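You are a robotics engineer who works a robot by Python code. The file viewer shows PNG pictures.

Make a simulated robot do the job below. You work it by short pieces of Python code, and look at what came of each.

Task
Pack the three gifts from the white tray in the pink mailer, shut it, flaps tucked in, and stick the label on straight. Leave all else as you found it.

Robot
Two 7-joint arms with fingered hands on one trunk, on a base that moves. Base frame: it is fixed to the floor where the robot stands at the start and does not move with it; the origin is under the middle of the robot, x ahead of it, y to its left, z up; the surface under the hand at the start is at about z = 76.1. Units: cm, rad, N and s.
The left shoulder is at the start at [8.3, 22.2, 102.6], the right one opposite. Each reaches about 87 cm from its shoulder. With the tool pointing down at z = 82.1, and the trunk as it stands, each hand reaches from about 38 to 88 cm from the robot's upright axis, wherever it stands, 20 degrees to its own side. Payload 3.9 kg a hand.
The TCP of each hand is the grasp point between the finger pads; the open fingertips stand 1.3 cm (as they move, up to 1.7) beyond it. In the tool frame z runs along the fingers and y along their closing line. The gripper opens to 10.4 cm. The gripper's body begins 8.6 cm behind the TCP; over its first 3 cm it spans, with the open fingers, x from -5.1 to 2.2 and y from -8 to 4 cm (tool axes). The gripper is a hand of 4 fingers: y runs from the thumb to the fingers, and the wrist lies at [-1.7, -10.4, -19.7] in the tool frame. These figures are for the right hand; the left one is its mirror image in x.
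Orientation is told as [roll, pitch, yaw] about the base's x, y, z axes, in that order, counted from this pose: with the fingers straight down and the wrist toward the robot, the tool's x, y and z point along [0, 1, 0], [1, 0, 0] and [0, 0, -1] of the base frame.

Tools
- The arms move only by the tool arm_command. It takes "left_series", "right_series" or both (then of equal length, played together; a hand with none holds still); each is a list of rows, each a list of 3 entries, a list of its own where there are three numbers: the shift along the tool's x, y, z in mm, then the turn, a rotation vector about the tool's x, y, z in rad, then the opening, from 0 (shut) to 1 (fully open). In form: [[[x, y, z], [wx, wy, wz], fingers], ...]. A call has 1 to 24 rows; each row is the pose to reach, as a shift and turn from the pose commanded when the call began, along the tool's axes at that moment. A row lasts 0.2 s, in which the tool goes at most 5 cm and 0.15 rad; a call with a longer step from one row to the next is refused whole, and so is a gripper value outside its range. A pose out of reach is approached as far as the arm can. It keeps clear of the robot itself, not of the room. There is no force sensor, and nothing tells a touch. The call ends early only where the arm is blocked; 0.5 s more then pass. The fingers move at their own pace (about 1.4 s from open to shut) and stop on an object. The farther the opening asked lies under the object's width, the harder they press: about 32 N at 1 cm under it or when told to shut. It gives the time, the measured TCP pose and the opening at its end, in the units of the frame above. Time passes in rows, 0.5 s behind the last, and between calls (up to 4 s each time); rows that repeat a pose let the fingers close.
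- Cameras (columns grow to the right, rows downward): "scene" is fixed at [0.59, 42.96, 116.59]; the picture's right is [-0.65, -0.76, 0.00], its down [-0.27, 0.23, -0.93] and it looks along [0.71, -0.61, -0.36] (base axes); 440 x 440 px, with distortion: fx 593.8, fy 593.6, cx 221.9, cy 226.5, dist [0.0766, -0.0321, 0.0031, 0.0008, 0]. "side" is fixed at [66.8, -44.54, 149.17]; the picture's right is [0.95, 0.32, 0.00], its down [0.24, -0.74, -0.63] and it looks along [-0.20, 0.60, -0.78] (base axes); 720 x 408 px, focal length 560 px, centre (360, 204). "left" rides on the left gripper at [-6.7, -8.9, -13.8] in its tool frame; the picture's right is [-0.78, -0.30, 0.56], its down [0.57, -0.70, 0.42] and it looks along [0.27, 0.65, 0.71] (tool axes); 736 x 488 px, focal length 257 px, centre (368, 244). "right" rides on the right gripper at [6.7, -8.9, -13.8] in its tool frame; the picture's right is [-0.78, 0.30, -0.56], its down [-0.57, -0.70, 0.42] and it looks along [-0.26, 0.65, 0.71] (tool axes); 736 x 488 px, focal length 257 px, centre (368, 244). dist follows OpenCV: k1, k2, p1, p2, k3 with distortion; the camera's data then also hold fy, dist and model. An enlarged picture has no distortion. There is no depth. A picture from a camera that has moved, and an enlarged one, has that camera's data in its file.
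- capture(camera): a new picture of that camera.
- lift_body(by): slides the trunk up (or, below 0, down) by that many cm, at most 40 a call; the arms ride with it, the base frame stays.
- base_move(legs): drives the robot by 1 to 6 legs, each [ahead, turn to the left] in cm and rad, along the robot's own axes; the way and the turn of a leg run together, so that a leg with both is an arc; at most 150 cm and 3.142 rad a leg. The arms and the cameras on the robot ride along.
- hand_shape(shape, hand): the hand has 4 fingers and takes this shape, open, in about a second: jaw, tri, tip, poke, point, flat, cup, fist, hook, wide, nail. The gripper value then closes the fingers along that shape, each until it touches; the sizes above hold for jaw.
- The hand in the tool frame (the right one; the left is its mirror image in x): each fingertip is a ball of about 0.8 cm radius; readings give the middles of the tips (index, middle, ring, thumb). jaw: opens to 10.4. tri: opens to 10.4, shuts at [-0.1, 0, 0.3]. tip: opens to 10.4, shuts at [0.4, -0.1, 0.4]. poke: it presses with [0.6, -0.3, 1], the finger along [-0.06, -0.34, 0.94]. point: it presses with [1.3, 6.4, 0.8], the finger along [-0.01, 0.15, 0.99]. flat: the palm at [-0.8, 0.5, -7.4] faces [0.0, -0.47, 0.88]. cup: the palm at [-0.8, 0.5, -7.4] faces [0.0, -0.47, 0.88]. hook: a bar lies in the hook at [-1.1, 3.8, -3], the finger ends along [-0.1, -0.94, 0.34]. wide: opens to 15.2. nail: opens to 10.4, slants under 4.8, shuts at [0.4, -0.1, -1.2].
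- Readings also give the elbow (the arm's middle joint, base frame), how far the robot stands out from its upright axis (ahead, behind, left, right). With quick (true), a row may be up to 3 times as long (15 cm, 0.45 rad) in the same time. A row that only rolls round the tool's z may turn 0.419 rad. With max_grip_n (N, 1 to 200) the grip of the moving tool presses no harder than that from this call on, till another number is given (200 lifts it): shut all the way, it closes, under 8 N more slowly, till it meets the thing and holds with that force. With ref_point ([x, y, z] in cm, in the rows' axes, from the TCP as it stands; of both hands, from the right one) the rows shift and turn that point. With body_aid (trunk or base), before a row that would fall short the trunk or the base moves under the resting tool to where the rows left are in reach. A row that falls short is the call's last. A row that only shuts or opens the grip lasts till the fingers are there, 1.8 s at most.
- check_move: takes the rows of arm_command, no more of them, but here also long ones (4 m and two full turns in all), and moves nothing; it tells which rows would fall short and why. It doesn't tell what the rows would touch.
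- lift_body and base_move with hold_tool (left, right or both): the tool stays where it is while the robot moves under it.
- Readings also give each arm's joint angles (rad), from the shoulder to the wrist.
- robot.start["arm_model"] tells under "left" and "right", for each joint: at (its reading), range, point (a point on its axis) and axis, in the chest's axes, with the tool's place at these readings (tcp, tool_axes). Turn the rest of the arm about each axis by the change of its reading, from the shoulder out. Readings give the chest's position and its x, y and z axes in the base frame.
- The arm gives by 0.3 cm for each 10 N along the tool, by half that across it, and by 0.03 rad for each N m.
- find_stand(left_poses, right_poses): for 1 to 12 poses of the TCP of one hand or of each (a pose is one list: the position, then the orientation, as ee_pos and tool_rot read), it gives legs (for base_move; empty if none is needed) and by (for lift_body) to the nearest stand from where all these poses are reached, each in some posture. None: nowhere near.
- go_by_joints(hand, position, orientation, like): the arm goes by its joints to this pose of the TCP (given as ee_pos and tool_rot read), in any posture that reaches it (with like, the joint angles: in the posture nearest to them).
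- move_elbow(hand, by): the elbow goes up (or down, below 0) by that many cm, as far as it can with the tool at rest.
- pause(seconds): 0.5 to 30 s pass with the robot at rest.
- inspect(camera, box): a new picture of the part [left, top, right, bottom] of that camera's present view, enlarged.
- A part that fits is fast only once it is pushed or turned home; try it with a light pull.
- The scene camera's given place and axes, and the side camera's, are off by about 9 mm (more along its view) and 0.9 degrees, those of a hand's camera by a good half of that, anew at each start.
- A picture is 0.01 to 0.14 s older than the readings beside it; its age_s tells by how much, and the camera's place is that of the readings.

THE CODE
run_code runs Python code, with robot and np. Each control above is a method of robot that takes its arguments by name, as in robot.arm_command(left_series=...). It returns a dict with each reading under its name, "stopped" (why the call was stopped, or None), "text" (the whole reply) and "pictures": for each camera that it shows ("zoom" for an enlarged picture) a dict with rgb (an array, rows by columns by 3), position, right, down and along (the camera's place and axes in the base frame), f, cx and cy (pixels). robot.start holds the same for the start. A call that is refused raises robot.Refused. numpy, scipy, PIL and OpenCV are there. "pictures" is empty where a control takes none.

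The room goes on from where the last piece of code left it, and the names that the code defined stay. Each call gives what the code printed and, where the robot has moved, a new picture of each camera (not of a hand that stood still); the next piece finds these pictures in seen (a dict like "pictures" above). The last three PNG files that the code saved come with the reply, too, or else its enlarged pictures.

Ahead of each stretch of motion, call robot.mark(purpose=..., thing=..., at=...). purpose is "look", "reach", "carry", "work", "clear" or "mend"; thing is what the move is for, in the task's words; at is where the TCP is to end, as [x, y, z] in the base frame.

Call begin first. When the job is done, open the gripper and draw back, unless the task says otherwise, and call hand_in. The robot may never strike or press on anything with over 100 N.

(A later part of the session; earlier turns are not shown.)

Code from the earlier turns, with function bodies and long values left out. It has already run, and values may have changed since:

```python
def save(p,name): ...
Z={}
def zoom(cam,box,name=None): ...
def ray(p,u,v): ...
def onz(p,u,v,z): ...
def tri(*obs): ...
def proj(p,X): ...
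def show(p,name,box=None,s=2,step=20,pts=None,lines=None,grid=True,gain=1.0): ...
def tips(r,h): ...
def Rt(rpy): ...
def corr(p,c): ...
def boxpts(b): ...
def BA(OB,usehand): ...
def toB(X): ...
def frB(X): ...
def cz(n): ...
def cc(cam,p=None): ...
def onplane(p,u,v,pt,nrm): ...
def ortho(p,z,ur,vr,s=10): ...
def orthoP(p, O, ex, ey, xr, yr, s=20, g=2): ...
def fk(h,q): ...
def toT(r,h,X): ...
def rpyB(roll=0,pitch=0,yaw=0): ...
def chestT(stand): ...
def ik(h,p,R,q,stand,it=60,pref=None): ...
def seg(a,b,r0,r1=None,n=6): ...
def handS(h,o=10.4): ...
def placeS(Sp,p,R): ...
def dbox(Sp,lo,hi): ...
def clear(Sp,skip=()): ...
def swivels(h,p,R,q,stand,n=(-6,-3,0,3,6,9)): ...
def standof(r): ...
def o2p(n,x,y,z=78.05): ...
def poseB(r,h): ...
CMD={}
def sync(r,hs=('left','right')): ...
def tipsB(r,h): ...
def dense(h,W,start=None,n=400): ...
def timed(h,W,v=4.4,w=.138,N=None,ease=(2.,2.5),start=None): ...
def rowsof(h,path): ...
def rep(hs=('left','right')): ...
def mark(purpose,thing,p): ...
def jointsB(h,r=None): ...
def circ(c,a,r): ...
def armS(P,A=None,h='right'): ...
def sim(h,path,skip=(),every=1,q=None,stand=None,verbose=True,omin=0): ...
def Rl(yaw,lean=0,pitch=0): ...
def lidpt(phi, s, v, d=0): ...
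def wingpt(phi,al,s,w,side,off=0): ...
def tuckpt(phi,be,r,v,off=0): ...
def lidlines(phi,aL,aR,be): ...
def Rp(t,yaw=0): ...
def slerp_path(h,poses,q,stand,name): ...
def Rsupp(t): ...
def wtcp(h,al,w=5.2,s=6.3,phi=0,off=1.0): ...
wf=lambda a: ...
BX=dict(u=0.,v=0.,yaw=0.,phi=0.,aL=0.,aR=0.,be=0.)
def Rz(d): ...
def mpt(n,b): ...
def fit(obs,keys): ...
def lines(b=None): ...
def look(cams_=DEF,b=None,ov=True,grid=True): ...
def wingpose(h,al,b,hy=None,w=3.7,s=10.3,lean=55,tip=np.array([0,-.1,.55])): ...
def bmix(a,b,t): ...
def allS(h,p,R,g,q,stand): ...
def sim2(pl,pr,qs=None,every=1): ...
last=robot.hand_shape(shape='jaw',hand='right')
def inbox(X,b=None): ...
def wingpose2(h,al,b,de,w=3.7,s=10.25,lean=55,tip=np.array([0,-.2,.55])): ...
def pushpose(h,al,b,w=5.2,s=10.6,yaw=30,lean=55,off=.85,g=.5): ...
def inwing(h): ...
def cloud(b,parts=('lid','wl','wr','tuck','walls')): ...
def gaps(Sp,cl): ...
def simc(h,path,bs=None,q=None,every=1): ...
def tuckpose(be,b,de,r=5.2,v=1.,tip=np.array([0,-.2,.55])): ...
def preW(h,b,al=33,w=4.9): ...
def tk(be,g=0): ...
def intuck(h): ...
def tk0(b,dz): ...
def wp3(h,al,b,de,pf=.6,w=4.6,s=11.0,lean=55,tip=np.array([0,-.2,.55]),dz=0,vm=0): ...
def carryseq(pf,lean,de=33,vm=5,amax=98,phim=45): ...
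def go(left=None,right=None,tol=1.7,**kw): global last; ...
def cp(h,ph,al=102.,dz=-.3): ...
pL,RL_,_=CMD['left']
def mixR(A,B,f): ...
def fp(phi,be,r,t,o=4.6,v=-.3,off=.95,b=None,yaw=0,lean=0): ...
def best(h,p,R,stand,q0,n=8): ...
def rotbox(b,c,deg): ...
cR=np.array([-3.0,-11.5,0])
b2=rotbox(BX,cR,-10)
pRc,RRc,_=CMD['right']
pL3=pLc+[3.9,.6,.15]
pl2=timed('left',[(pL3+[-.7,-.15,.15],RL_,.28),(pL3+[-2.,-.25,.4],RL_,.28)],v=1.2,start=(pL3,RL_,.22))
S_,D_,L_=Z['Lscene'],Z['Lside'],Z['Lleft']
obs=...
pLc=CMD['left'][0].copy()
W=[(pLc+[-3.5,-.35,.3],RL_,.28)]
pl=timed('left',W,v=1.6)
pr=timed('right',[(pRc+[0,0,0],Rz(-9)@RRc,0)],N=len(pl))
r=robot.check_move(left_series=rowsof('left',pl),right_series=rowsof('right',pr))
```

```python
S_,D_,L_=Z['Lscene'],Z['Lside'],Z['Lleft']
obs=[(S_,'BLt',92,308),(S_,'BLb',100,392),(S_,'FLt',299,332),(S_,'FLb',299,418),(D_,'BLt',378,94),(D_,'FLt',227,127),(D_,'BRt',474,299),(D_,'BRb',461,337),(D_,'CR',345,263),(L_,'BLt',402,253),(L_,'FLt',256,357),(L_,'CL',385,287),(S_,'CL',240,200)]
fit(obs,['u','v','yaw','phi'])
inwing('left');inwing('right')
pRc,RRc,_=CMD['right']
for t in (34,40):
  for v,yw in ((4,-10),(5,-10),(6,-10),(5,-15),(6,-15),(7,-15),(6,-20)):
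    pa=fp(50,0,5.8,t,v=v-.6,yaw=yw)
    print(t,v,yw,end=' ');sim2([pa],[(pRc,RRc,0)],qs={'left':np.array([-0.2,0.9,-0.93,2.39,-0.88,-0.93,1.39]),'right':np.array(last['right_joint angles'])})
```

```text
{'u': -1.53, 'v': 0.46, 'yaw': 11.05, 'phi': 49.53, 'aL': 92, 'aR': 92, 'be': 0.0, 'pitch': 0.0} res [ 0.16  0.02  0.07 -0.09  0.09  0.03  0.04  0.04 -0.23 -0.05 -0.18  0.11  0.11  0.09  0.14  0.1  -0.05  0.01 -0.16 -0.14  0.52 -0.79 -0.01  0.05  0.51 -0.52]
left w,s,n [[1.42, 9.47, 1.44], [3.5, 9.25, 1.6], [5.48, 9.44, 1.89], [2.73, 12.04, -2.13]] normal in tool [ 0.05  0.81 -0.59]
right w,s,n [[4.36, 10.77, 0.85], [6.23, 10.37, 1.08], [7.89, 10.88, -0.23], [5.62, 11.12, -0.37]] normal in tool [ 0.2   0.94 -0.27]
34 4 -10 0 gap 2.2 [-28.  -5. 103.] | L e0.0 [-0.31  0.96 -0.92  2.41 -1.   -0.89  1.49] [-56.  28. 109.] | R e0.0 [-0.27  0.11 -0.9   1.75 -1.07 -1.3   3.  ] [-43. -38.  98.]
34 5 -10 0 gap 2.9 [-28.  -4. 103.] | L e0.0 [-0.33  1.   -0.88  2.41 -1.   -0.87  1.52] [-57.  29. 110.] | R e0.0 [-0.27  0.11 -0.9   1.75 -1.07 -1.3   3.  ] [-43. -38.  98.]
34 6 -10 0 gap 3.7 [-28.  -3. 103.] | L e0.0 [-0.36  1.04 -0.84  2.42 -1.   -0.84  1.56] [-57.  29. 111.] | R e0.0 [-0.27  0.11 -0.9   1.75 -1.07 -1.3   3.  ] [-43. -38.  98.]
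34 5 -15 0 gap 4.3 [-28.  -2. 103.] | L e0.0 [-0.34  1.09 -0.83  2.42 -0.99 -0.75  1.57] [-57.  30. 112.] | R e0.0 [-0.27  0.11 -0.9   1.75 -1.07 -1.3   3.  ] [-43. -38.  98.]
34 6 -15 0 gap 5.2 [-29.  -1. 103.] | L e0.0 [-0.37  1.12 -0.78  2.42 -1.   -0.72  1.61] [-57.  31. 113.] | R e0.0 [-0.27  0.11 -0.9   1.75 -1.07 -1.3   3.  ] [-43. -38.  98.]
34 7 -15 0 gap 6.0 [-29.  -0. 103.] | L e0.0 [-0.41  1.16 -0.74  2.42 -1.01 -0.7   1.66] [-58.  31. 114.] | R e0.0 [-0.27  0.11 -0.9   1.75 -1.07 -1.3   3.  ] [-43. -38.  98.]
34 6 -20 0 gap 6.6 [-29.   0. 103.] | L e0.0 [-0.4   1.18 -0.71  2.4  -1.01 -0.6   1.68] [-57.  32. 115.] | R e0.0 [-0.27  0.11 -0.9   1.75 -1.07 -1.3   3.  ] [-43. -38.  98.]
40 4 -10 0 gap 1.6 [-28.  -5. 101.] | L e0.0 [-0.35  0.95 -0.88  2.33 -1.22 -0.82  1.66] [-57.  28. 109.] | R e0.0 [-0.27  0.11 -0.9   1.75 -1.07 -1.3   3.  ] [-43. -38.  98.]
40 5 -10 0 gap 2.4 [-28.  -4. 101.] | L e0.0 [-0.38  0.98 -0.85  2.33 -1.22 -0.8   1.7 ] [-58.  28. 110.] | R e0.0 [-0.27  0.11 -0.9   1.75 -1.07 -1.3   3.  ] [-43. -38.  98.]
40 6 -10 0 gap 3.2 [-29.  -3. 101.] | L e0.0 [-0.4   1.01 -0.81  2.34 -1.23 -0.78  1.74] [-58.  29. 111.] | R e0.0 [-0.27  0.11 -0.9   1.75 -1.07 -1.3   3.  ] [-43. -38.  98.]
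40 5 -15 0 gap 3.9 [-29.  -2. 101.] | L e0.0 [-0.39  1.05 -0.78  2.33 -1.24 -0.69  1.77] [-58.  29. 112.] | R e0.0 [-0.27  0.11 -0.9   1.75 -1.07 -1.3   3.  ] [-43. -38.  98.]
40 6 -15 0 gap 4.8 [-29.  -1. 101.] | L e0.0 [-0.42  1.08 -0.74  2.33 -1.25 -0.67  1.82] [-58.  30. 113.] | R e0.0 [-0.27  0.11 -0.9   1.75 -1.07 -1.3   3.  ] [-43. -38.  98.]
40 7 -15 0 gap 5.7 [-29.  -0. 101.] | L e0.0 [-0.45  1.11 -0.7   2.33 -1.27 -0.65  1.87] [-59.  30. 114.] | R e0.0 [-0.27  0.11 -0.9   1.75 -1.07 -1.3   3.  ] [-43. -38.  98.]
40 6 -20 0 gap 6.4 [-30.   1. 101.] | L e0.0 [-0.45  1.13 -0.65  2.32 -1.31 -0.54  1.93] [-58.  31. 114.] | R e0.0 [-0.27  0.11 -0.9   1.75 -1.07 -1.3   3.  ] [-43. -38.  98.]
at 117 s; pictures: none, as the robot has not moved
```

```python
def fpi(phi,be,r,t,v,o=4.6,off=.95,b=None,yaw=0,lean=0,x=-1.0):
    b=b or BX;R=Rz(b['yaw'])@Rl(yaw,lean,-t)
    return inbox(tuckpt(phi,be,r,v,off),b)-R@np.array([x,o/2+.8,.65]),R,o/10.4
pa=fpi(49.7,0,5.9,35,4.3,yaw=-12,lean=-3)
print(pa)
pLc=CMD['left'][0].copy()
Rm=Rz(3)@Rl(-10,0,-44)
W=[(pLc+[-3.2,-.2,.6],RL_,.28),(pLc+[-6.3,.6,3.3],mixR(RL_,Rm,.15),.3),(np.array([-13.6,12.8,95.5]),mixR(RL_,Rm,.55),.4),(np.array([-12.5,11,98.8]),mixR(RL_,Rm,.95),.44),(pa[0]+[1.0,1.8,2.0],mixR(Rm,pa[1],.7),pa[2]),(pa[0]+[.7,0,.8],pa[1],pa[2])]
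pl=timed('left',W)
print(len(pl))
q=simc('left',pl)
_=sim2(pl,[(pRc,RRc,0)]*len(pl),every=6)
r=robot.check_move(left_series=rowsof('left',pl));print(r['text'])
qR=np.array(last['right_joint angles'])
for by in (11,3):
  b=dict(BX,yaw=by)
  for yw,ln in ((35,55),(20,55),(35,40),(20,40),(50,40)):
    R=Rz(by)@Rl(yw,ln);p=inbox([9.9,3,81.5],b)
    e,_,q,P=best('right',p,R,standof(last),qR,4);print(by,yw,ln,'e',e,q,P[3].round(0),P[5].round(0))
```

```text
(array([-12.87,   4.26,  96.79]), array([[ 0.05,  0.82,  0.57],
       [ 1.  , -0.01, -0.06],
       [-0.04,  0.57, -0.82]]), 0.44230769230769224)
17
0 [-7.07 10.91 88.9 ] g0.28 e0.0 [-0.48  0.51 -0.53  2.14 -0.52 -0.73  2.46] elb [-60.  17. 103.] {'lid': 1.8, 'wl': 0.1, 'wr': 19.4, 'tuck': 2.2, 'walls': 1.3} arm 10.1 zmin 84.7
1 [-10.14  10.87  89.83] g0.28 e0.0 [-0.59  0.54 -0.52  2.21 -0.58 -0.69  2.47] elb [-63.  17. 105.] {'lid': 3.1, 'wl': 1.4, 'wr': 20.1, 'tuck': 3.5, 'walls': 2.4} arm 13.3 zmin 85.7
2 [-11.72  11.31  91.22] g0.29 e0.0 [-0.66  0.59 -0.49  2.26 -0.67 -0.64  2.44] elb [-65.  18. 107.] {'lid': 3.2, 'wl': 2.4, 'wr': 21.2, 'tuck': 3.5, 'walls': 4.4} arm 15.4 zmin 87.3
3 [-12.41  11.67  92.27] g0.30 e0.0 [-0.69  0.63 -0.47  2.28 -0.75 -0.6   2.41] elb [-65.  18. 108.] {'lid': 3.3, 'wl': 3.2, 'wr': 21.9, 'tuck': 3.4, 'walls': 6.0} arm 16.5 zmin 88.6
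4 [-12.84  12.    93.09] g0.32 e0.0 [-0.72  0.67 -0.44  2.28 -0.83 -0.55  2.39] elb [-66.  19. 109.] {'lid': 3.5, 'wl': 3.8, 'wr': 22.5, 'tuck': 3.3, 'walls': 7.3} arm 17.3 zmin 89.7
5 [-13.17  12.3   93.76] g0.34 e0.0 [-0.74  0.69 -0.41  2.28 -0.92 -0.5   2.37] elb [-66.  20. 110.] {'lid': 3.8, 'wl': 4.2, 'wr': 23.1, 'tuck': 3.3, 'walls': 8.6} arm 18.0 zmin 90.8
6 [-13.41  12.56  94.35] g0.37 e0.0 [-0.76  0.71 -0.37  2.27 -1.02 -0.44  2.36] elb [-67.  20. 110.] {'lid': 4.2, 'wl': 4.6, 'wr': 23.6, 'tuck': 3.3, 'walls': 9.6} arm 18.6 zmin 91.8
7 [-13.56  12.74  94.93] g0.39 e0.0 [-0.78  0.72 -0.33  2.27 -1.12 -0.38  2.35] elb [-67.  20. 111.] {'lid': 4.5, 'wl': 5.0, 'wr': 24.1, 'tuck': 3.2, 'walls': 9.9} arm 19.0 zmin 92.9
8 [-13.6   12.8   95.57] g0.40 e0.0 [-0.79  0.73 -0.29  2.26 -1.22 -0.33  2.35] elb [-67.  20. 111.] {'lid': 4.8, 'wl': 5.3, 'wr': 24.5, 'tuck': 3.0, 'walls': 10.3} arm 19.4 zmin 93.3
9 [-13.54  12.74  96.28] g0.41 e0.0 [-0.81  0.71 -0.23  2.26 -1.38 -0.25  2.39] elb [-67.  20. 111.] {'lid': 5.2, 'wl': 5.7, 'wr': 24.7, 'tuck': 2.9, 'walls': 10.7} arm 19.6 zmin 93.7
10 [-13.42  12.6   96.98] g0.42 e0.0 [-0.81  0.72 -0.16  2.25 -1.63 -0.18  2.56] elb [-68.  20. 111.] {'lid': 5.6, 'wl': 6.2, 'wr': 24.9, 'tuck': 2.8, 'walls': 11.2} arm 19.7 zmin 94.2
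11 [-13.24  12.37  97.66] g0.43 e0.0 [-0.79  0.82 -0.14  2.26 -1.77 -0.21  2.68] elb [-67.  23. 113.] {'lid': 6.1, 'wl': 6.6, 'wr': 24.6, 'tuck': 2.9, 'walls': 11.6} arm 19.8 zmin 94.6
12 [-12.99  11.99  98.3 ] g0.43 e0.0 [-0.77  0.9  -0.13  2.27 -1.84 -0.24  2.68] elb [-66.  25. 114.] {'lid': 6.5, 'wl': 7.1, 'wr': 24.1, 'tuck': 3.0, 'walls': 12.0} arm 19.7 zmin 95.1
13 [-12.57  11.17  98.79] g0.44 e0.0 [-0.76  0.85 -0.11  2.29 -1.85 -0.14  2.54] elb [-66.  24. 113.] {'lid': 6.6, 'wl': 7.1, 'wr': 23.0, 'tuck': 2.7, 'walls': 12.3} arm 19.4 zmin 95.6
14 [-11.94   7.3   98.8 ] g0.44 e0.0 [-0.8   0.22 -0.08  2.37 -2.11  0.37  2.3 ] elb [-66.   7. 106.] {'lid': 6.2, 'wl': 6.8, 'wr': 19.1, 'tuck': 1.4, 'walls': 12.5} arm 18.0 zmin 95.7
15 [-12.01   4.89  98.18] g0.44 e0.0 [-0.84  0.08 -0.14  2.41 -2.31  0.46  2.35] elb [-66.   3. 106.] {'lid': 5.7, 'wl': 6.7, 'wr': 16.8, 'tuck': 1.7, 'walls': 12.2} arm 17.5 zmin 95.2
16 [-12.17   4.26  97.59] g0.44 e0.0 [-0.86  0.05 -0.16  2.41 -2.35  0.47  2.35] elb [-66.   2. 106.] {'lid': 5.2, 'wl': 6.4, 'wr': 16.1, 'tuck': 1.0, 'walls': 11.8} arm 17.4 zmin 94.7
0 gap 7.1 [-28.   6.  97.] | L e0.0 [-0.48  0.51 -0.53  2.14 -0.52 -0.73  2.46] [-60.  17. 103.] | R e0.0 [-0.27  0.11 -0.9   1.75 -1.07 -1.3   3.  ] [-43. -38.  98.]
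6 gap 12.5 [-26.   7. 106.] | L e0.0 [-0.76  0.71 -0.37  2.27 -1.02 -0.44  2.36] [-67.  20. 110.] | R e0.0 [-0.27  0.11 -0.9   1.75 -1.07 -1.3   3.  ] [-43. -38.  98.]
12 gap 11.8 [-29.   6. 103.] | L e0.0 [-0.77  0.9  -0.13  2.27 -1.84 -0.24  2.68] [-66.  25. 114.] | R e0.0 [-0.27  0.11 -0.9   1.75 -1.07 -1.3   3.  ] [-43. -38.  98.]
16 gap 4.9 [-28.  -1. 104.] | L e0.0 [-0.86  0.05 -0.16  2.41 -2.35  0.47  2.35] [-66.   2. 106.] | R e0.0 [-0.27  0.11 -0.9   1.75 -1.07 -1.3   3.  ] [-43. -38.  98.]
every row is in reach
left fingertips at the last pose, as now bent (base frame): [[47.5, -2.3, 98.4], [46.8, -0.4, 98.3], [45.8, 1.3, 98.5], [43.7, -3.0, 95.8]]
11 35 55 e 0.0 [ 1.06  0.13 -2.23  0.42  0.71  0.86  2.03] [-13. -28. 111.] [ 13. -14.  91.]
11 20 55 e 0.0 [ 0.71  0.31 -1.17  0.76 -0.53  0.48  2.39] [-16. -36. 106.] [  7. -15.  91.]
11 35 40 e 0.0 [ 1.07  0.35 -1.81  0.8   0.01  0.47  2.16] [-10. -33. 114.] [ 10. -12.  95.]
11 20 40 e 0.0 [ 1.    0.48 -1.7   1.13  0.19  0.05  2.03] [-10. -37. 113.] [  6. -12.  95.]
11 50 40 e 0.7 [ 1.2   0.08 -2.52  0.41  0.74  0.9   1.96] [-11. -26. 114.] [ 14. -11.  96.]
3 35 55 e 0.0 [ 1.01  0.36 -1.84  0.79  0.45  0.57  1.96] [-11. -34. 112.] [ 10. -16.  91.]
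3 20 55 e 0.0 [ 0.75  0.47 -1.41  1.1   0.26  0.15  1.87] [-14. -39. 108.] [  5. -16.  91.]
3 35 40 e 0.0 [ 1.05  0.46 -1.77  1.    0.1   0.26  2.12] [-10. -36. 114.] [  9. -13.  95.]
3 20 40 e 0.0 [ 0.89  0.52 -1.55  1.24  0.17 -0.13  1.98] [-12. -40. 111.] [  4. -13.  95.]
3 50 40 e 0.0 [ 1.05  0.26 -1.77  0.54 -0.1   0.72  2.16] [-11. -31. 112.] [ 13. -13.  95.]
at 117 s; pictures: scene, side
```

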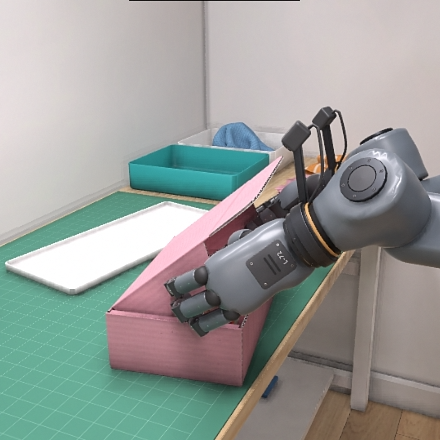

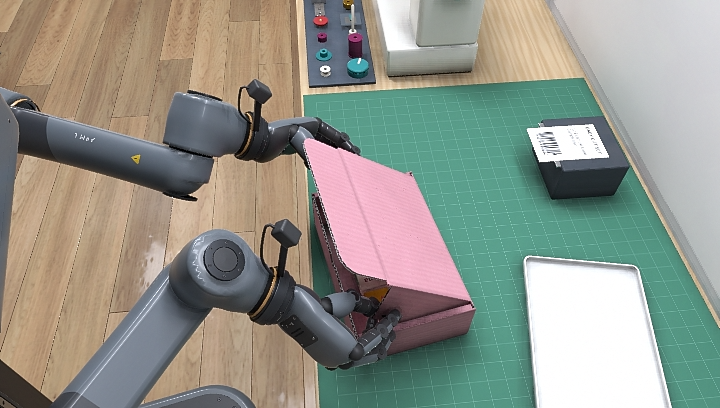

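```python
def jtrace(h,path,q=None):
    q=np.array(last[h+'_joint angles']) if q is None else q;Q=[];E=[]
    for c in path:
        q,e,P=ik(h,c[0],c[1],q,standof(last),60);Q.append(q);E.append(e)
    return np.array(Q),np.array(E)
pa=fpi(49.7,0,5.9,36,4.0,yaw=-9,lean=-2)
for yw,tl in ((0,38),(5,38),(5,42),(10,42),(0,35)):
    Rm=Rl(yw,0,-tl)
    W=[(pLc+[-3.2,-.2,.6],RL_,.28),(pLc+[-5.8,.6,3.3],mixR(RL_,Rm,.15),.3),(np.array([-12.8,12.4,95.2]),mixR(RL_,Rm,.6),.4),(np.array([-11.6,10.5,98.2]),mixR(RL_,Rm,.97),.44),(pa[0]+[1.0,1.8,1.7],mixR(Rm,pa[1],.7),pa[2]),(pa[0]+[.7,0,.8],pa[1],pa[2])]
    pl=timed('left',W);Q,E=jtrace('left',pl)
    print(yw,tl,len(pl),'maxe %.1f'%E.max(),'j4max %.2f'%Q[:,3].max(),'j6max %.2f'%Q[:,5].max(),Q[-1],'step %.2f'%np.abs(np.diff(Q,axis=0)).max())
```

```text
0 38 17 maxe 0.0 j4max 2.42 j6max -0.56 [-0.39  0.97 -0.79  2.4  -1.02 -0.78  1.54] step 0.21
5 38 17 maxe 0.0 j4max 2.42 j6max -0.66 [-0.38  0.97 -0.8   2.4  -1.02 -0.79  1.55] step 0.14
5 42 17 maxe 0.0 j4max 2.41 j6max -0.63 [-0.43  0.92 -0.76  2.4  -1.02 -0.74  1.49] step 0.23
10 42 17 maxe 0.0 j4max 2.41 j6max -0.70 [-0.42  0.94 -0.77  2.4  -1.02 -0.76  1.51] step 0.16
0 35 17 maxe 0.0 j4max 2.43 j6max -0.60 [-0.35  1.01 -0.82  2.41 -1.02 -0.81  1.58] step 0.18
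at 117 s; pictures: none, as the robot has not moved
```

```python
Rm=Rl(4,0,-38)
W=[(pLc+[-3.2,-.2,.6],RL_,.28),(pLc+[-5.8,.6,3.3],mixR(RL_,Rm,.15),.3),(np.array([-12.8,12.4,95.2]),mixR(RL_,Rm,.6),.4),(np.array([-11.6,10.8,98.4]),mixR(RL_,Rm,.97),.44),(pa[0]+[1.0,1.8,1.8],mixR(Rm,pa[1],.7),pa[2]),(pa[0]+[.7,0,.8],pa[1],pa[2])]
pl=timed('left',W)
q=simc('left',pl,every=2);_=sim2(pl,[(pRc,RRc,0)]*len(pl),every=8)
r=robot.check_move(left_series=rowsof('left',pl));print(r['text'][:300])
cl=cloud(BX);mg=min(min(v for k,v in gaps(placeS(handS('left',c[2]*10.4),c[0],c[1]),cl).items()) for c in pl[2:]);print(mg)
if 'fall short' not in r['text'] and mg>.8:
    mark('reach','front flap of the mailer',pl[-1][0])
    go(left=pl)
    look((('scene',[60,110,320,400]),('side',[280,110,520,380]),('left',None)),grid=True)
    intuck('left')
```

```text
0 [-7.04 10.91 88.88] g0.28 e0.0 [-0.48  0.51 -0.53  2.14 -0.52 -0.73  2.46] elb [-60.  17. 103.] {'lid': 1.8, 'wl': 0.1, 'wr': 19.4, 'tuck': 2.2, 'walls': 1.3} arm 10.1 zmin 84.7
2 [-11.35  11.34  91.27] g0.29 e0.0 [-0.63  0.6  -0.51  2.27 -0.63 -0.69  2.42] elb [-64.  18. 106.] {'lid': 3.0, 'wl': 2.2, 'wr': 21.1, 'tuck': 3.3, 'walls': 4.4} arm 14.9 zmin 87.3
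4 [-12.2   11.88  92.98] g0.32 e0.0 [-0.66  0.7  -0.49  2.31 -0.74 -0.68  2.33] elb [-65.  20. 108.] {'lid': 3.0, 'wl': 3.2, 'wr': 22.1, 'tuck': 3.0, 'walls': 7.1} arm 16.4 zmin 89.6
6 [-12.62  12.23  93.99] g0.36 e0.0 [-0.67  0.79 -0.48  2.32 -0.85 -0.65  2.25] elb [-64.  22. 110.] {'lid': 3.3, 'wl': 3.7, 'wr': 22.9, 'tuck': 2.9, 'walls': 9.1} arm 17.3 zmin 91.4
8 [-12.8   12.4   94.97] g0.40 e0.0 [-0.66  0.88 -0.47  2.33 -0.95 -0.64  2.16] elb [-64.  25. 111.] {'lid': 3.7, 'wl': 4.2, 'wr': 23.6, 'tuck': 2.6, 'walls': 9.7} arm 17.9 zmin 92.8
10 [-12.51  12.26  96.34] g0.42 e0.0 [-0.63  0.96 -0.48  2.35 -1.01 -0.67  2.02] elb [-63.  27. 112.] {'lid': 4.3, 'wl': 4.8, 'wr': 24.0, 'tuck': 2.5, 'walls': 10.5} arm 18.0 zmin 93.7
12 [-11.86  11.66  97.77] g0.43 e0.0 [-0.56  1.04 -0.52  2.37 -1.04 -0.71  1.85] elb [-61.  29. 113.] {'lid': 5.1, 'wl': 5.7, 'wr': 23.4, 'tuck': 2.3, 'walls': 11.5} arm 17.8 zmin 94.8
14 [-11.77   6.84  98.55] g0.44 e0.0 [-0.43  1.05 -0.69  2.42 -1.   -0.76  1.61] elb [-58.  29. 112.] {'lid': 5.9, 'wl': 6.6, 'wr': 18.7, 'tuck': 1.5, 'walls': 12.4} arm 17.5 zmin 95.6
16 [-12.15   3.81  97.56] g0.44 e0.0 [-0.38  0.98 -0.8   2.4  -1.02 -0.79  1.55] elb [-58.  28. 110.] {'lid': 5.3, 'wl': 6.7, 'wr': 15.8, 'tuck': 1.0, 'walls': 11.8} arm 17.6 zmin 94.6
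0 gap 7.1 [-28.   6.  97.] | L e0.0 [-0.48  0.51 -0.53  2.14 -0.52 -0.73  2.46] [-60.  17. 103.] | R e0.0 [-0.27  0.11 -0.9   1.75 -1.07 -1.3   3.  ] [-43. -38.  98.]
8 gap 10.4 [-25.   5. 106.] | L e0.0 [-0.66  0.88 -0.47  2.33 -0.95 -0.64  2.16] [-64.  25. 111.] | R e0.0 [-0.27  0.11 -0.9   1.75 -1.07 -1.3   3.  ] [-43. -38.  98.]
16 gap 3.4 [-27.  -3. 104.] | L e0.0 [-0.38  0.98 -0.8   2.4  -1.02 -0.79  1.55] [-58.  28. 110.] | R e0.0 [-0.27  0.11 -0.9   1.75 -1.07 -1.3   3.  ] [-43. -38.  98.]
every row is in reach
left fingertips at the last pose, as now bent (base frame): [[47.7, -2.6, 98.4], [46.8, -0.8, 98.3], [45.8, 0.9, 98.6], [44.0, -3.4, 95.8]]
1.0
t 121.0 left tcp [-12.05   3.99  97.14] err [ 0.1   0.18 -0.42] [-0.05 -0.04 -0.13] open 4.44 q [-0.398, 0.97, -0.784, 2.393, -1.035, -0.764, 1.559] elbow [-57.93  28.11 110.17]
  tipsT [[-1.01, 2.96, 0.48], [1.18, 3.02, 0.43], [3.27, 3.11, -0.03], [-0.05, -3.07, 0.23]] 
  tipsB [[-9.36, 3.06, 98.52], [-9.37, 5.25, 98.53], [-9.6, 7.35, 98.9], [-14.39, 3.85, 95.15]]
  stand [-48.2  -15.65   0.2  126.94]
left r,v,n [[5.73, 4.05, 1.62], [5.42, 6.2, 1.89], [5.52, 8.31, 2.29], [7.18, 5.8, -4.06]] normal in tool [ 0.09  0.97 -0.24]
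at 121 s; pictures: scene, left, side, a.png, b.png, c.png
```

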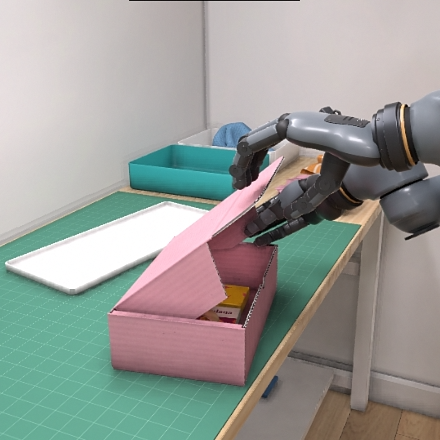

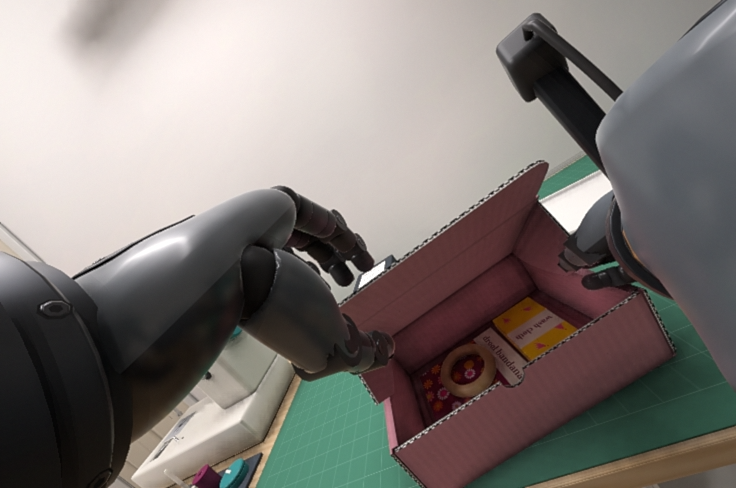

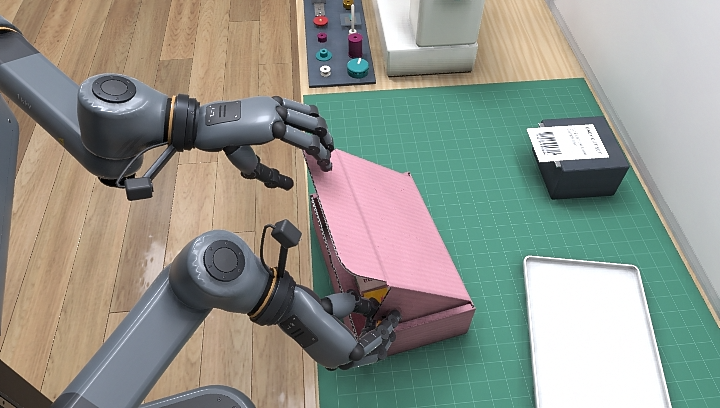

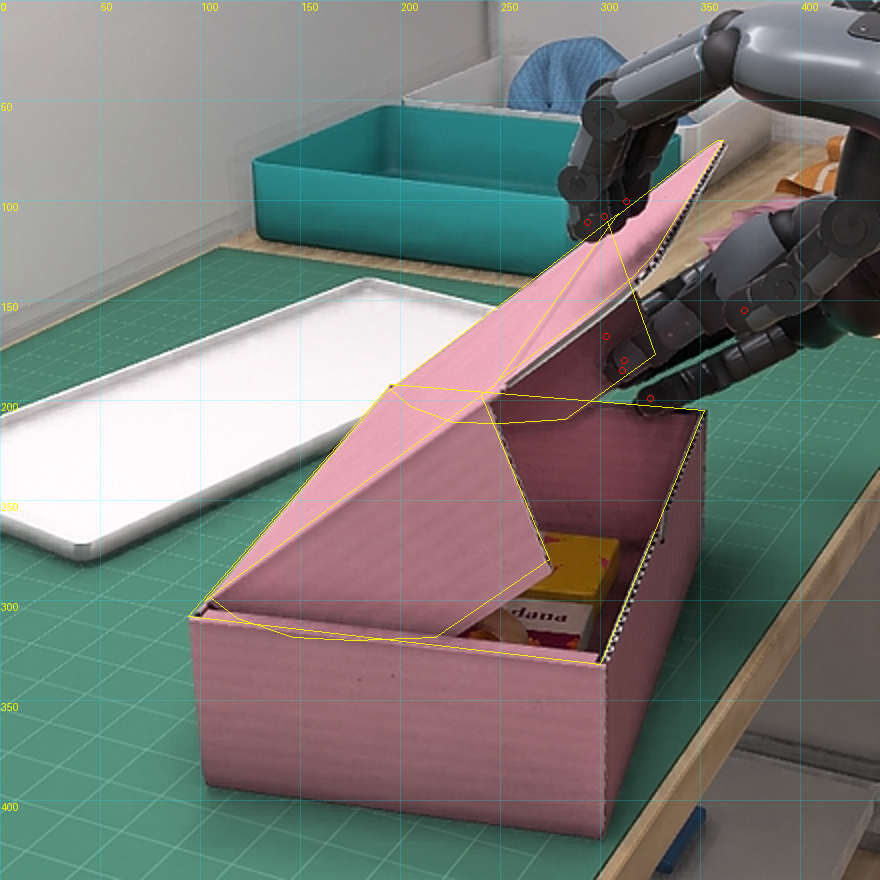

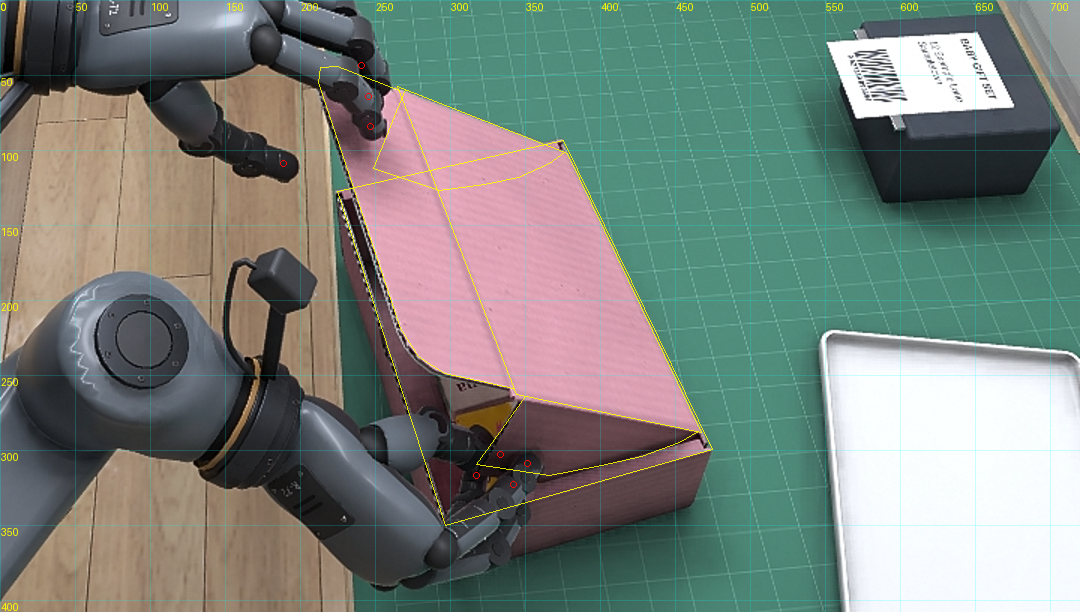

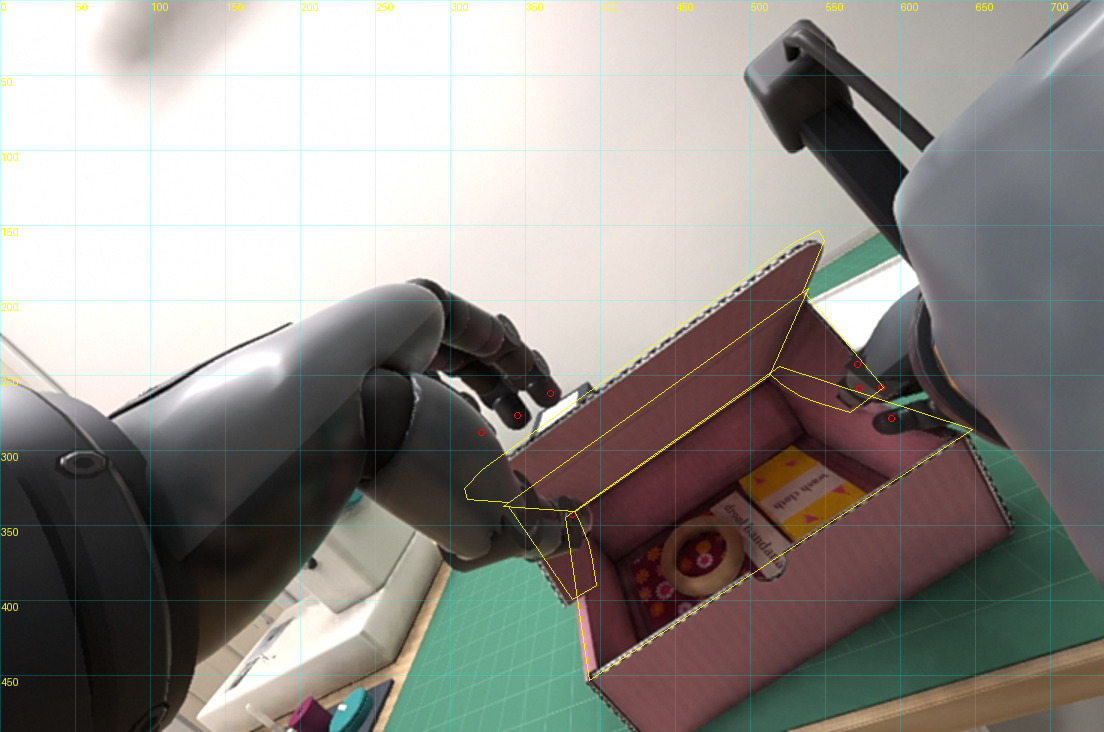

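```python
BX.update(u=-1.58,v=.45,yaw=11.25,phi=49.7)
IT=np.array([-1.0,3.0,.76])
def fi(phi,be,r,t,yaw,lean=0,v=4.05,off=.95,b=None,tip=None):
    b=b or BX;R=Rz(b['yaw'])@Rl(yaw,lean,-t)
    return inbox(tuckpt(phi,be,r,v,off),b)-R@(IT if tip is None else tip),R
eL=np.array([.1,.18,-.4]);gL=CMD['left'][2]
c1=fi(49.7,0,6.0,36,-9.2,-3);c2=fi(50.5,12,5.85,36,-9.2,-4)
print(c1[0]-eL,c2[0]-eL,CMD['left'][0])
qR=np.array(last['right_joint angles'])
bb=dict(BX,phi=52,be=12);cl=cloud(bb)
for yw,ln,pt in ((20,45,0),(25,45,0),(30,45,0),(25,55,0),(25,35,0),(15,45,10),(0,45,20)):
    R=Rz(BX['yaw'])@Rl(yw,ln,pt);p=inbox([8.03+.9,4.5,81.3])-R@np.array([0,-.9,.6])
    e,_,q,P=best('right',p,R,standof(last),qR,4);Sh=placeS(handS('right',0),p,R);print(yw,ln,pt,p,'e',e,q,P[3].round(0),P[5].round(0),gaps(Sh,cl),'zmin %.1f'%(Sh[:,2]-Sh[:,3]).min())
```

```text
[-13.07   3.64  97.36] [-13.97   3.47  96.11] [-12.15   3.81  97.56]
20 45 0 [ 7.29  6.71 81.72] e 0.0 [ 0.96  0.43 -1.65  1.04  0.15  0.14  2.06] [-11. -36. 112.] [  6. -12.  94.] {'lid': -0.1, 'wl': 5.7, 'wr': 1.7, 'tuck': 4.7, 'walls': -0.1} zmin 78.8
25 45 0 [ 7.28  6.8  81.72] e 0.0 [ 0.97  0.38 -1.64  0.9  -0.05  0.3   2.22] [-11. -35. 112.] [  8. -12.  94.] {'lid': 0.2, 'wl': 5.6, 'wr': 2.6, 'tuck': 6.3, 'walls': 0.1} zmin 78.8
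30 45 0 [ 7.26  6.88 81.72] e 0.0 [ 0.99  0.32 -1.66  0.77 -0.09  0.45  2.24] [-11. -33. 112.] [  9. -11.  94.] {'lid': 0.3, 'wl': 5.4, 'wr': 3.4, 'tuck': 7.5, 'walls': 0.2} zmin 78.8
25 55 0 [ 7.32  6.74 81.64] e 0.0 [ 0.97  0.32 -1.74  0.8   0.35  0.48  2.  ] [-12. -34. 111.] [  9. -13.  92.] {'lid': 0.3, 'wl': 5.7, 'wr': 1.1, 'tuck': 7.3, 'walls': 0.2} zmin 78.3
25 35 0 [ 7.23  6.86 81.79] e 0.0 [ 1.14  0.42 -1.85  1.14  0.44  0.03  1.85] [ -9. -35. 116.] [  6. -10.  97.] {'lid': -0.0, 'wl': 5.5, 'wr': 3.9, 'tuck': 5.5, 'walls': -0.0} zmin 79.2
15 45 10 [ 7.35  6.65 81.56] e 0.0 [ 1.16  0.42 -1.89  1.16  0.77  0.04  1.86] [ -9. -34. 117.] [  7. -10.  96.] {'lid': 0.1, 'wl': 6.0, 'wr': 3.1, 'tuck': 5.6, 'walls': 0.1} zmin 78.5
0 45 20 [ 7.36  6.38 81.39] e 0.0 [ 0.73  0.35 -1.14  1.27  0.82 -0.58  1.4 ] [-15. -37. 107.] [ 5. -9. 97.] {'lid': -0.0, 'wl': 6.4, 'wr': 3.0, 'tuck': 4.3, 'walls': -0.1} zmin 78.3
at 121 s; pictures: none, as the robot has not moved
```

```python
c2c=c2[0]-eL+[0,0,-.25]
pl=timed('left',[(c1[0]-eL+[.1,0,.25],c1[1],gL),(c2c,c2[1],gL)],v=.7)
n=len(pl);print(n)
pRc,RRc,_=CMD['right']
mark('work','front flap of the mailer',c2c)
go(left=pl)
BX.update(phi=50.5,be=12)
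intuck('left');rep(['right'])
look((('scene',[150,120,330,300]),('side',[280,110,520,380]),('left',None)),grid=True)
```

```text
7
t 122.7 left tcp [-13.95   3.33  95.77] err [ 0.02 -0.14 -0.09] [ 0.09 -0.04  0.08] open 4.58 q [-0.457, 0.993, -0.778, 2.365, -1.152, -0.716, 1.688] elbow [-59.3   28.   111.05]
  tipsT [[-1.04, 3.22, 0.39], [1.06, 3.09, 0.36], [3.27, 3.11, -0.03], [-0.05, -3.07, 0.23]] 
  tipsB [[-11.12, 2.37, 97.41], [-11.23, 4.46, 97.24], [-11.44, 6.69, 97.44], [-16.29, 3.18, 93.78]]
  stand [-48.23 -15.65   0.2  126.91]
left r,v,n [[6.23, 3.74, 1.3], [5.89, 5.82, 1.29], [5.78, 8.04, 1.58], [8.92, 5.55, -4.19]] normal in tool [ 0.04  0.89 -0.45]
t 122.7 right tcp [ -3.21 -11.67  86.91] err [0.16 0.13 0.3 ] [-0.02  0.14 -0.08] open 0.0 q [-0.251, 0.113, -0.911, 1.756, -1.052, -1.319, 3.004] elbow [-42.15 -37.69  98.12]
  tipsT [[0.73, 0.39, 0.44], [-1.11, 0.88, 0.54], [-2.85, -0.45, -0.09], [-0.67, -0.73, 0.05]] 
  tipsB [[-2.35, -11.93, 87.16], [-3.19, -12.09, 85.46], [-5.04, -10.94, 84.8], [-3.76, -10.9, 86.59]]
  stand [-48.23 -15.65   0.2  126.91]
at 123 s; pictures: scene, left, side, a.png, b.png, c.png
```

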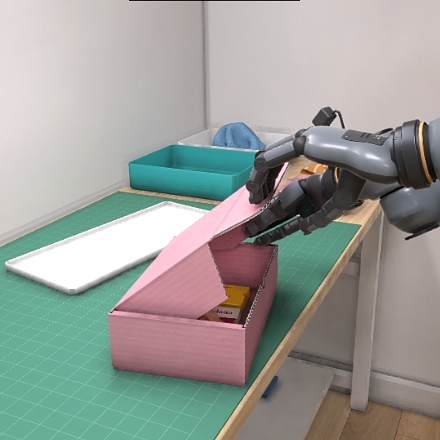

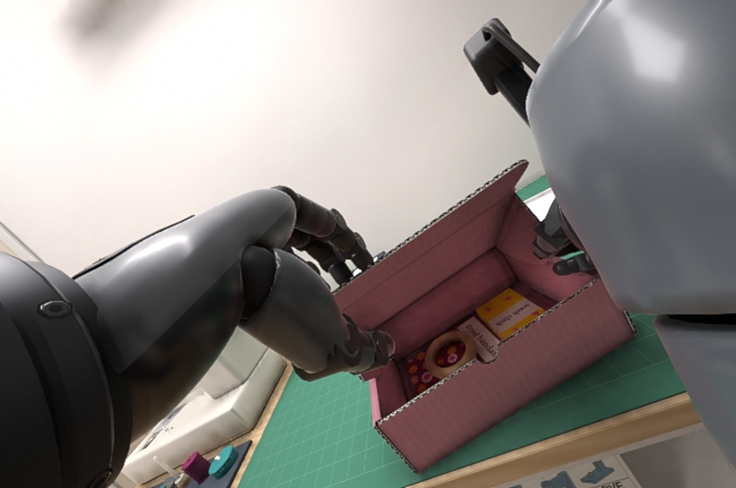

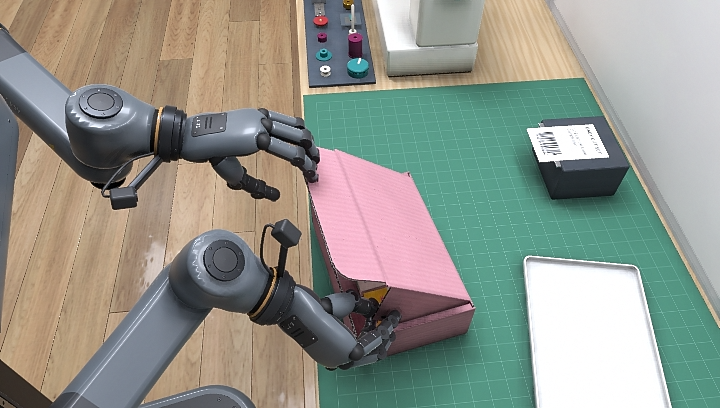

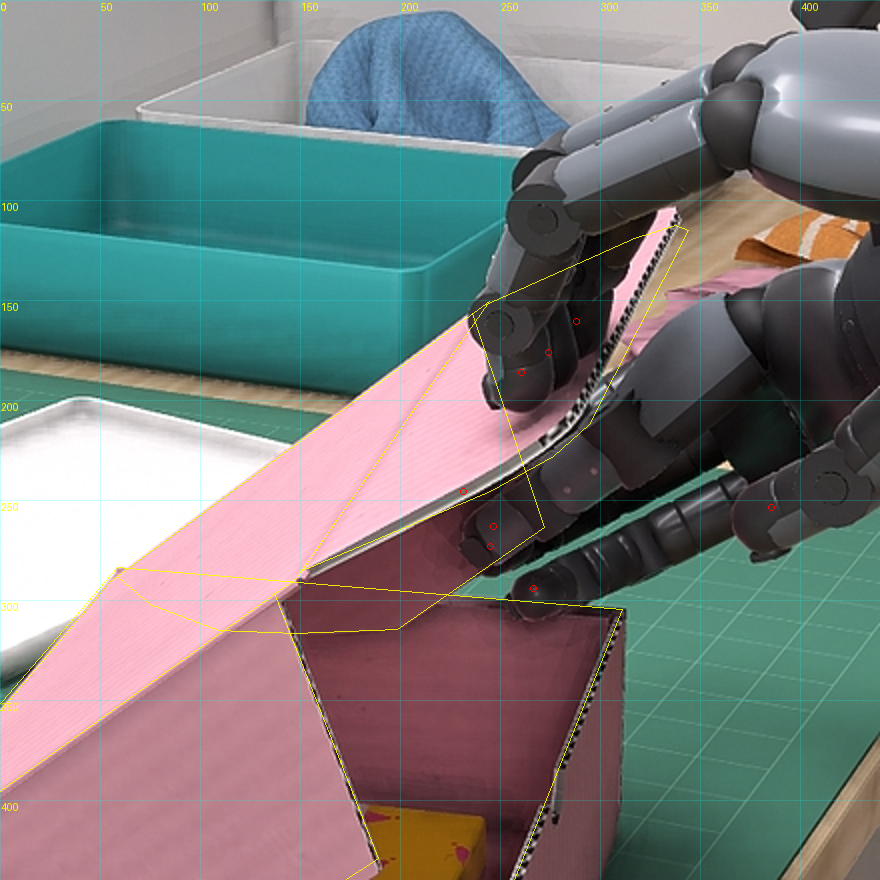

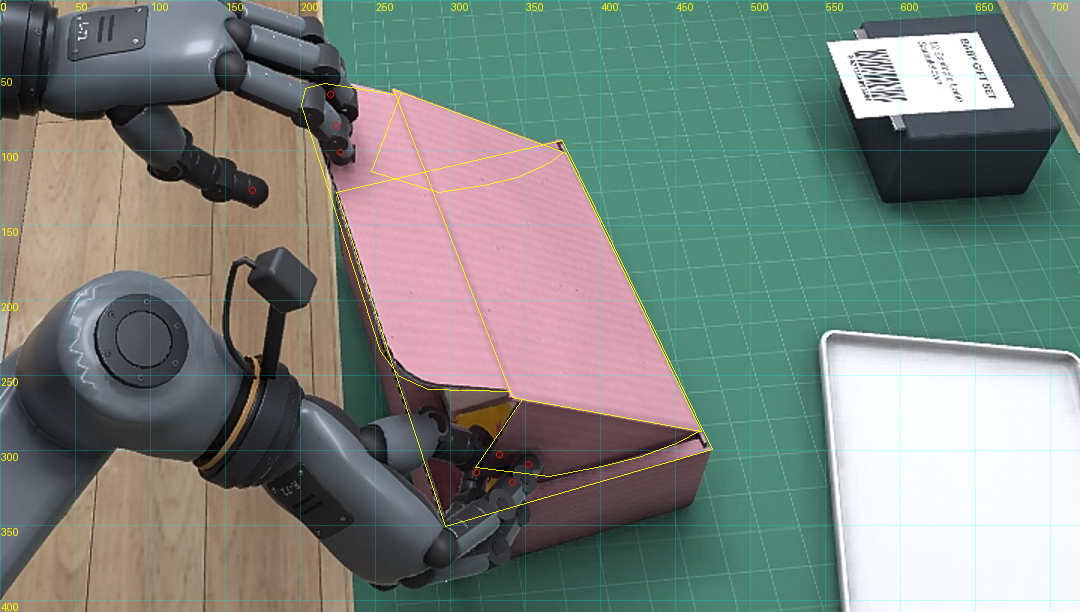

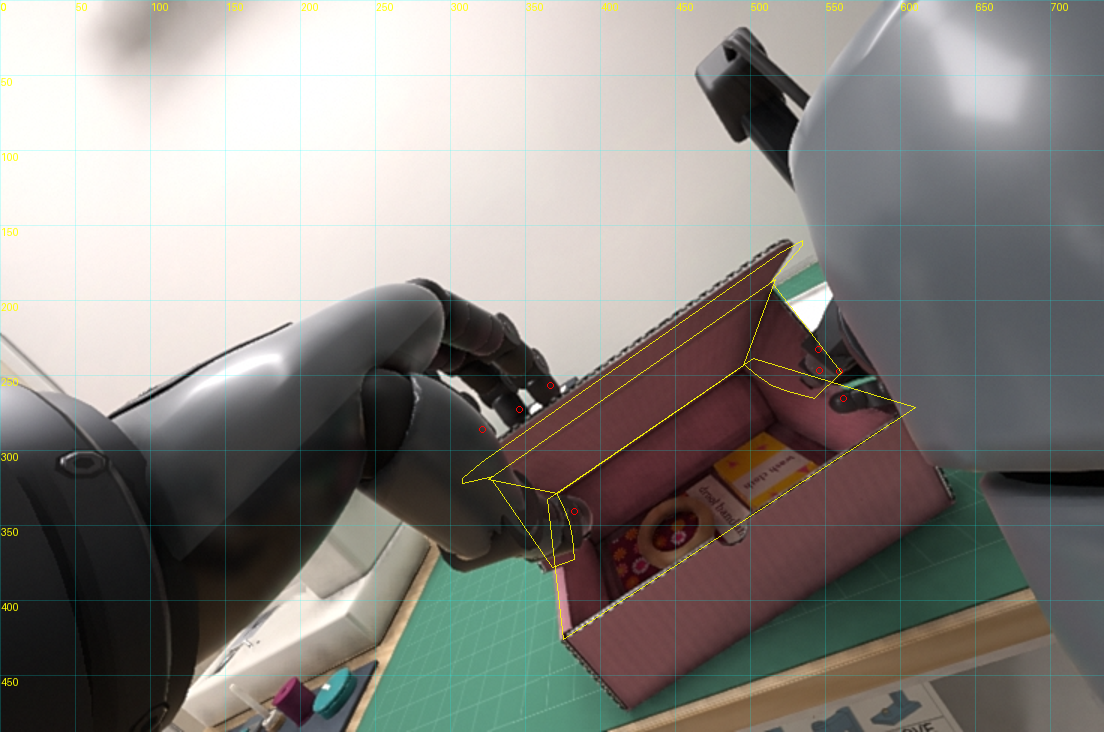

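```python
p,R=poseB(last,'left')
def sk(x,o): 
    y=o/2+.8;k=(10.4-o)/10.4
    return frB(np.array([p+R@np.array(a) for a in([x,y,.35],[x,y-.5+1.3*k,-1+.2*k],[x,4.4-k,-3.5+.5*k],[x,2.7,-7.9])]))
for (c,bb),n in zip((('scene',[225,135,300,210]),('side',[255,115,345,195]),('left',[280,190,400,300])),'abc'):
    pc=cc(c,zoom(c,bb));Z['F'+c]=pc
    show(pc,n+'.png',s=2 if c=='scene' else 1.5,step=50,lines=[sk(-1,4.5),sk(3.3,4.5)],pts=tips(last,'left'),grid=True)
    print(c,toB(pc['position']))
```

```text
scene [-33.91  64.31 116.93]
side [ -9.77 -43.55 149.  ]
left [-29.24  -2.97 102.07]
at 123 s; pictures: a.png, b.png, c.png
```

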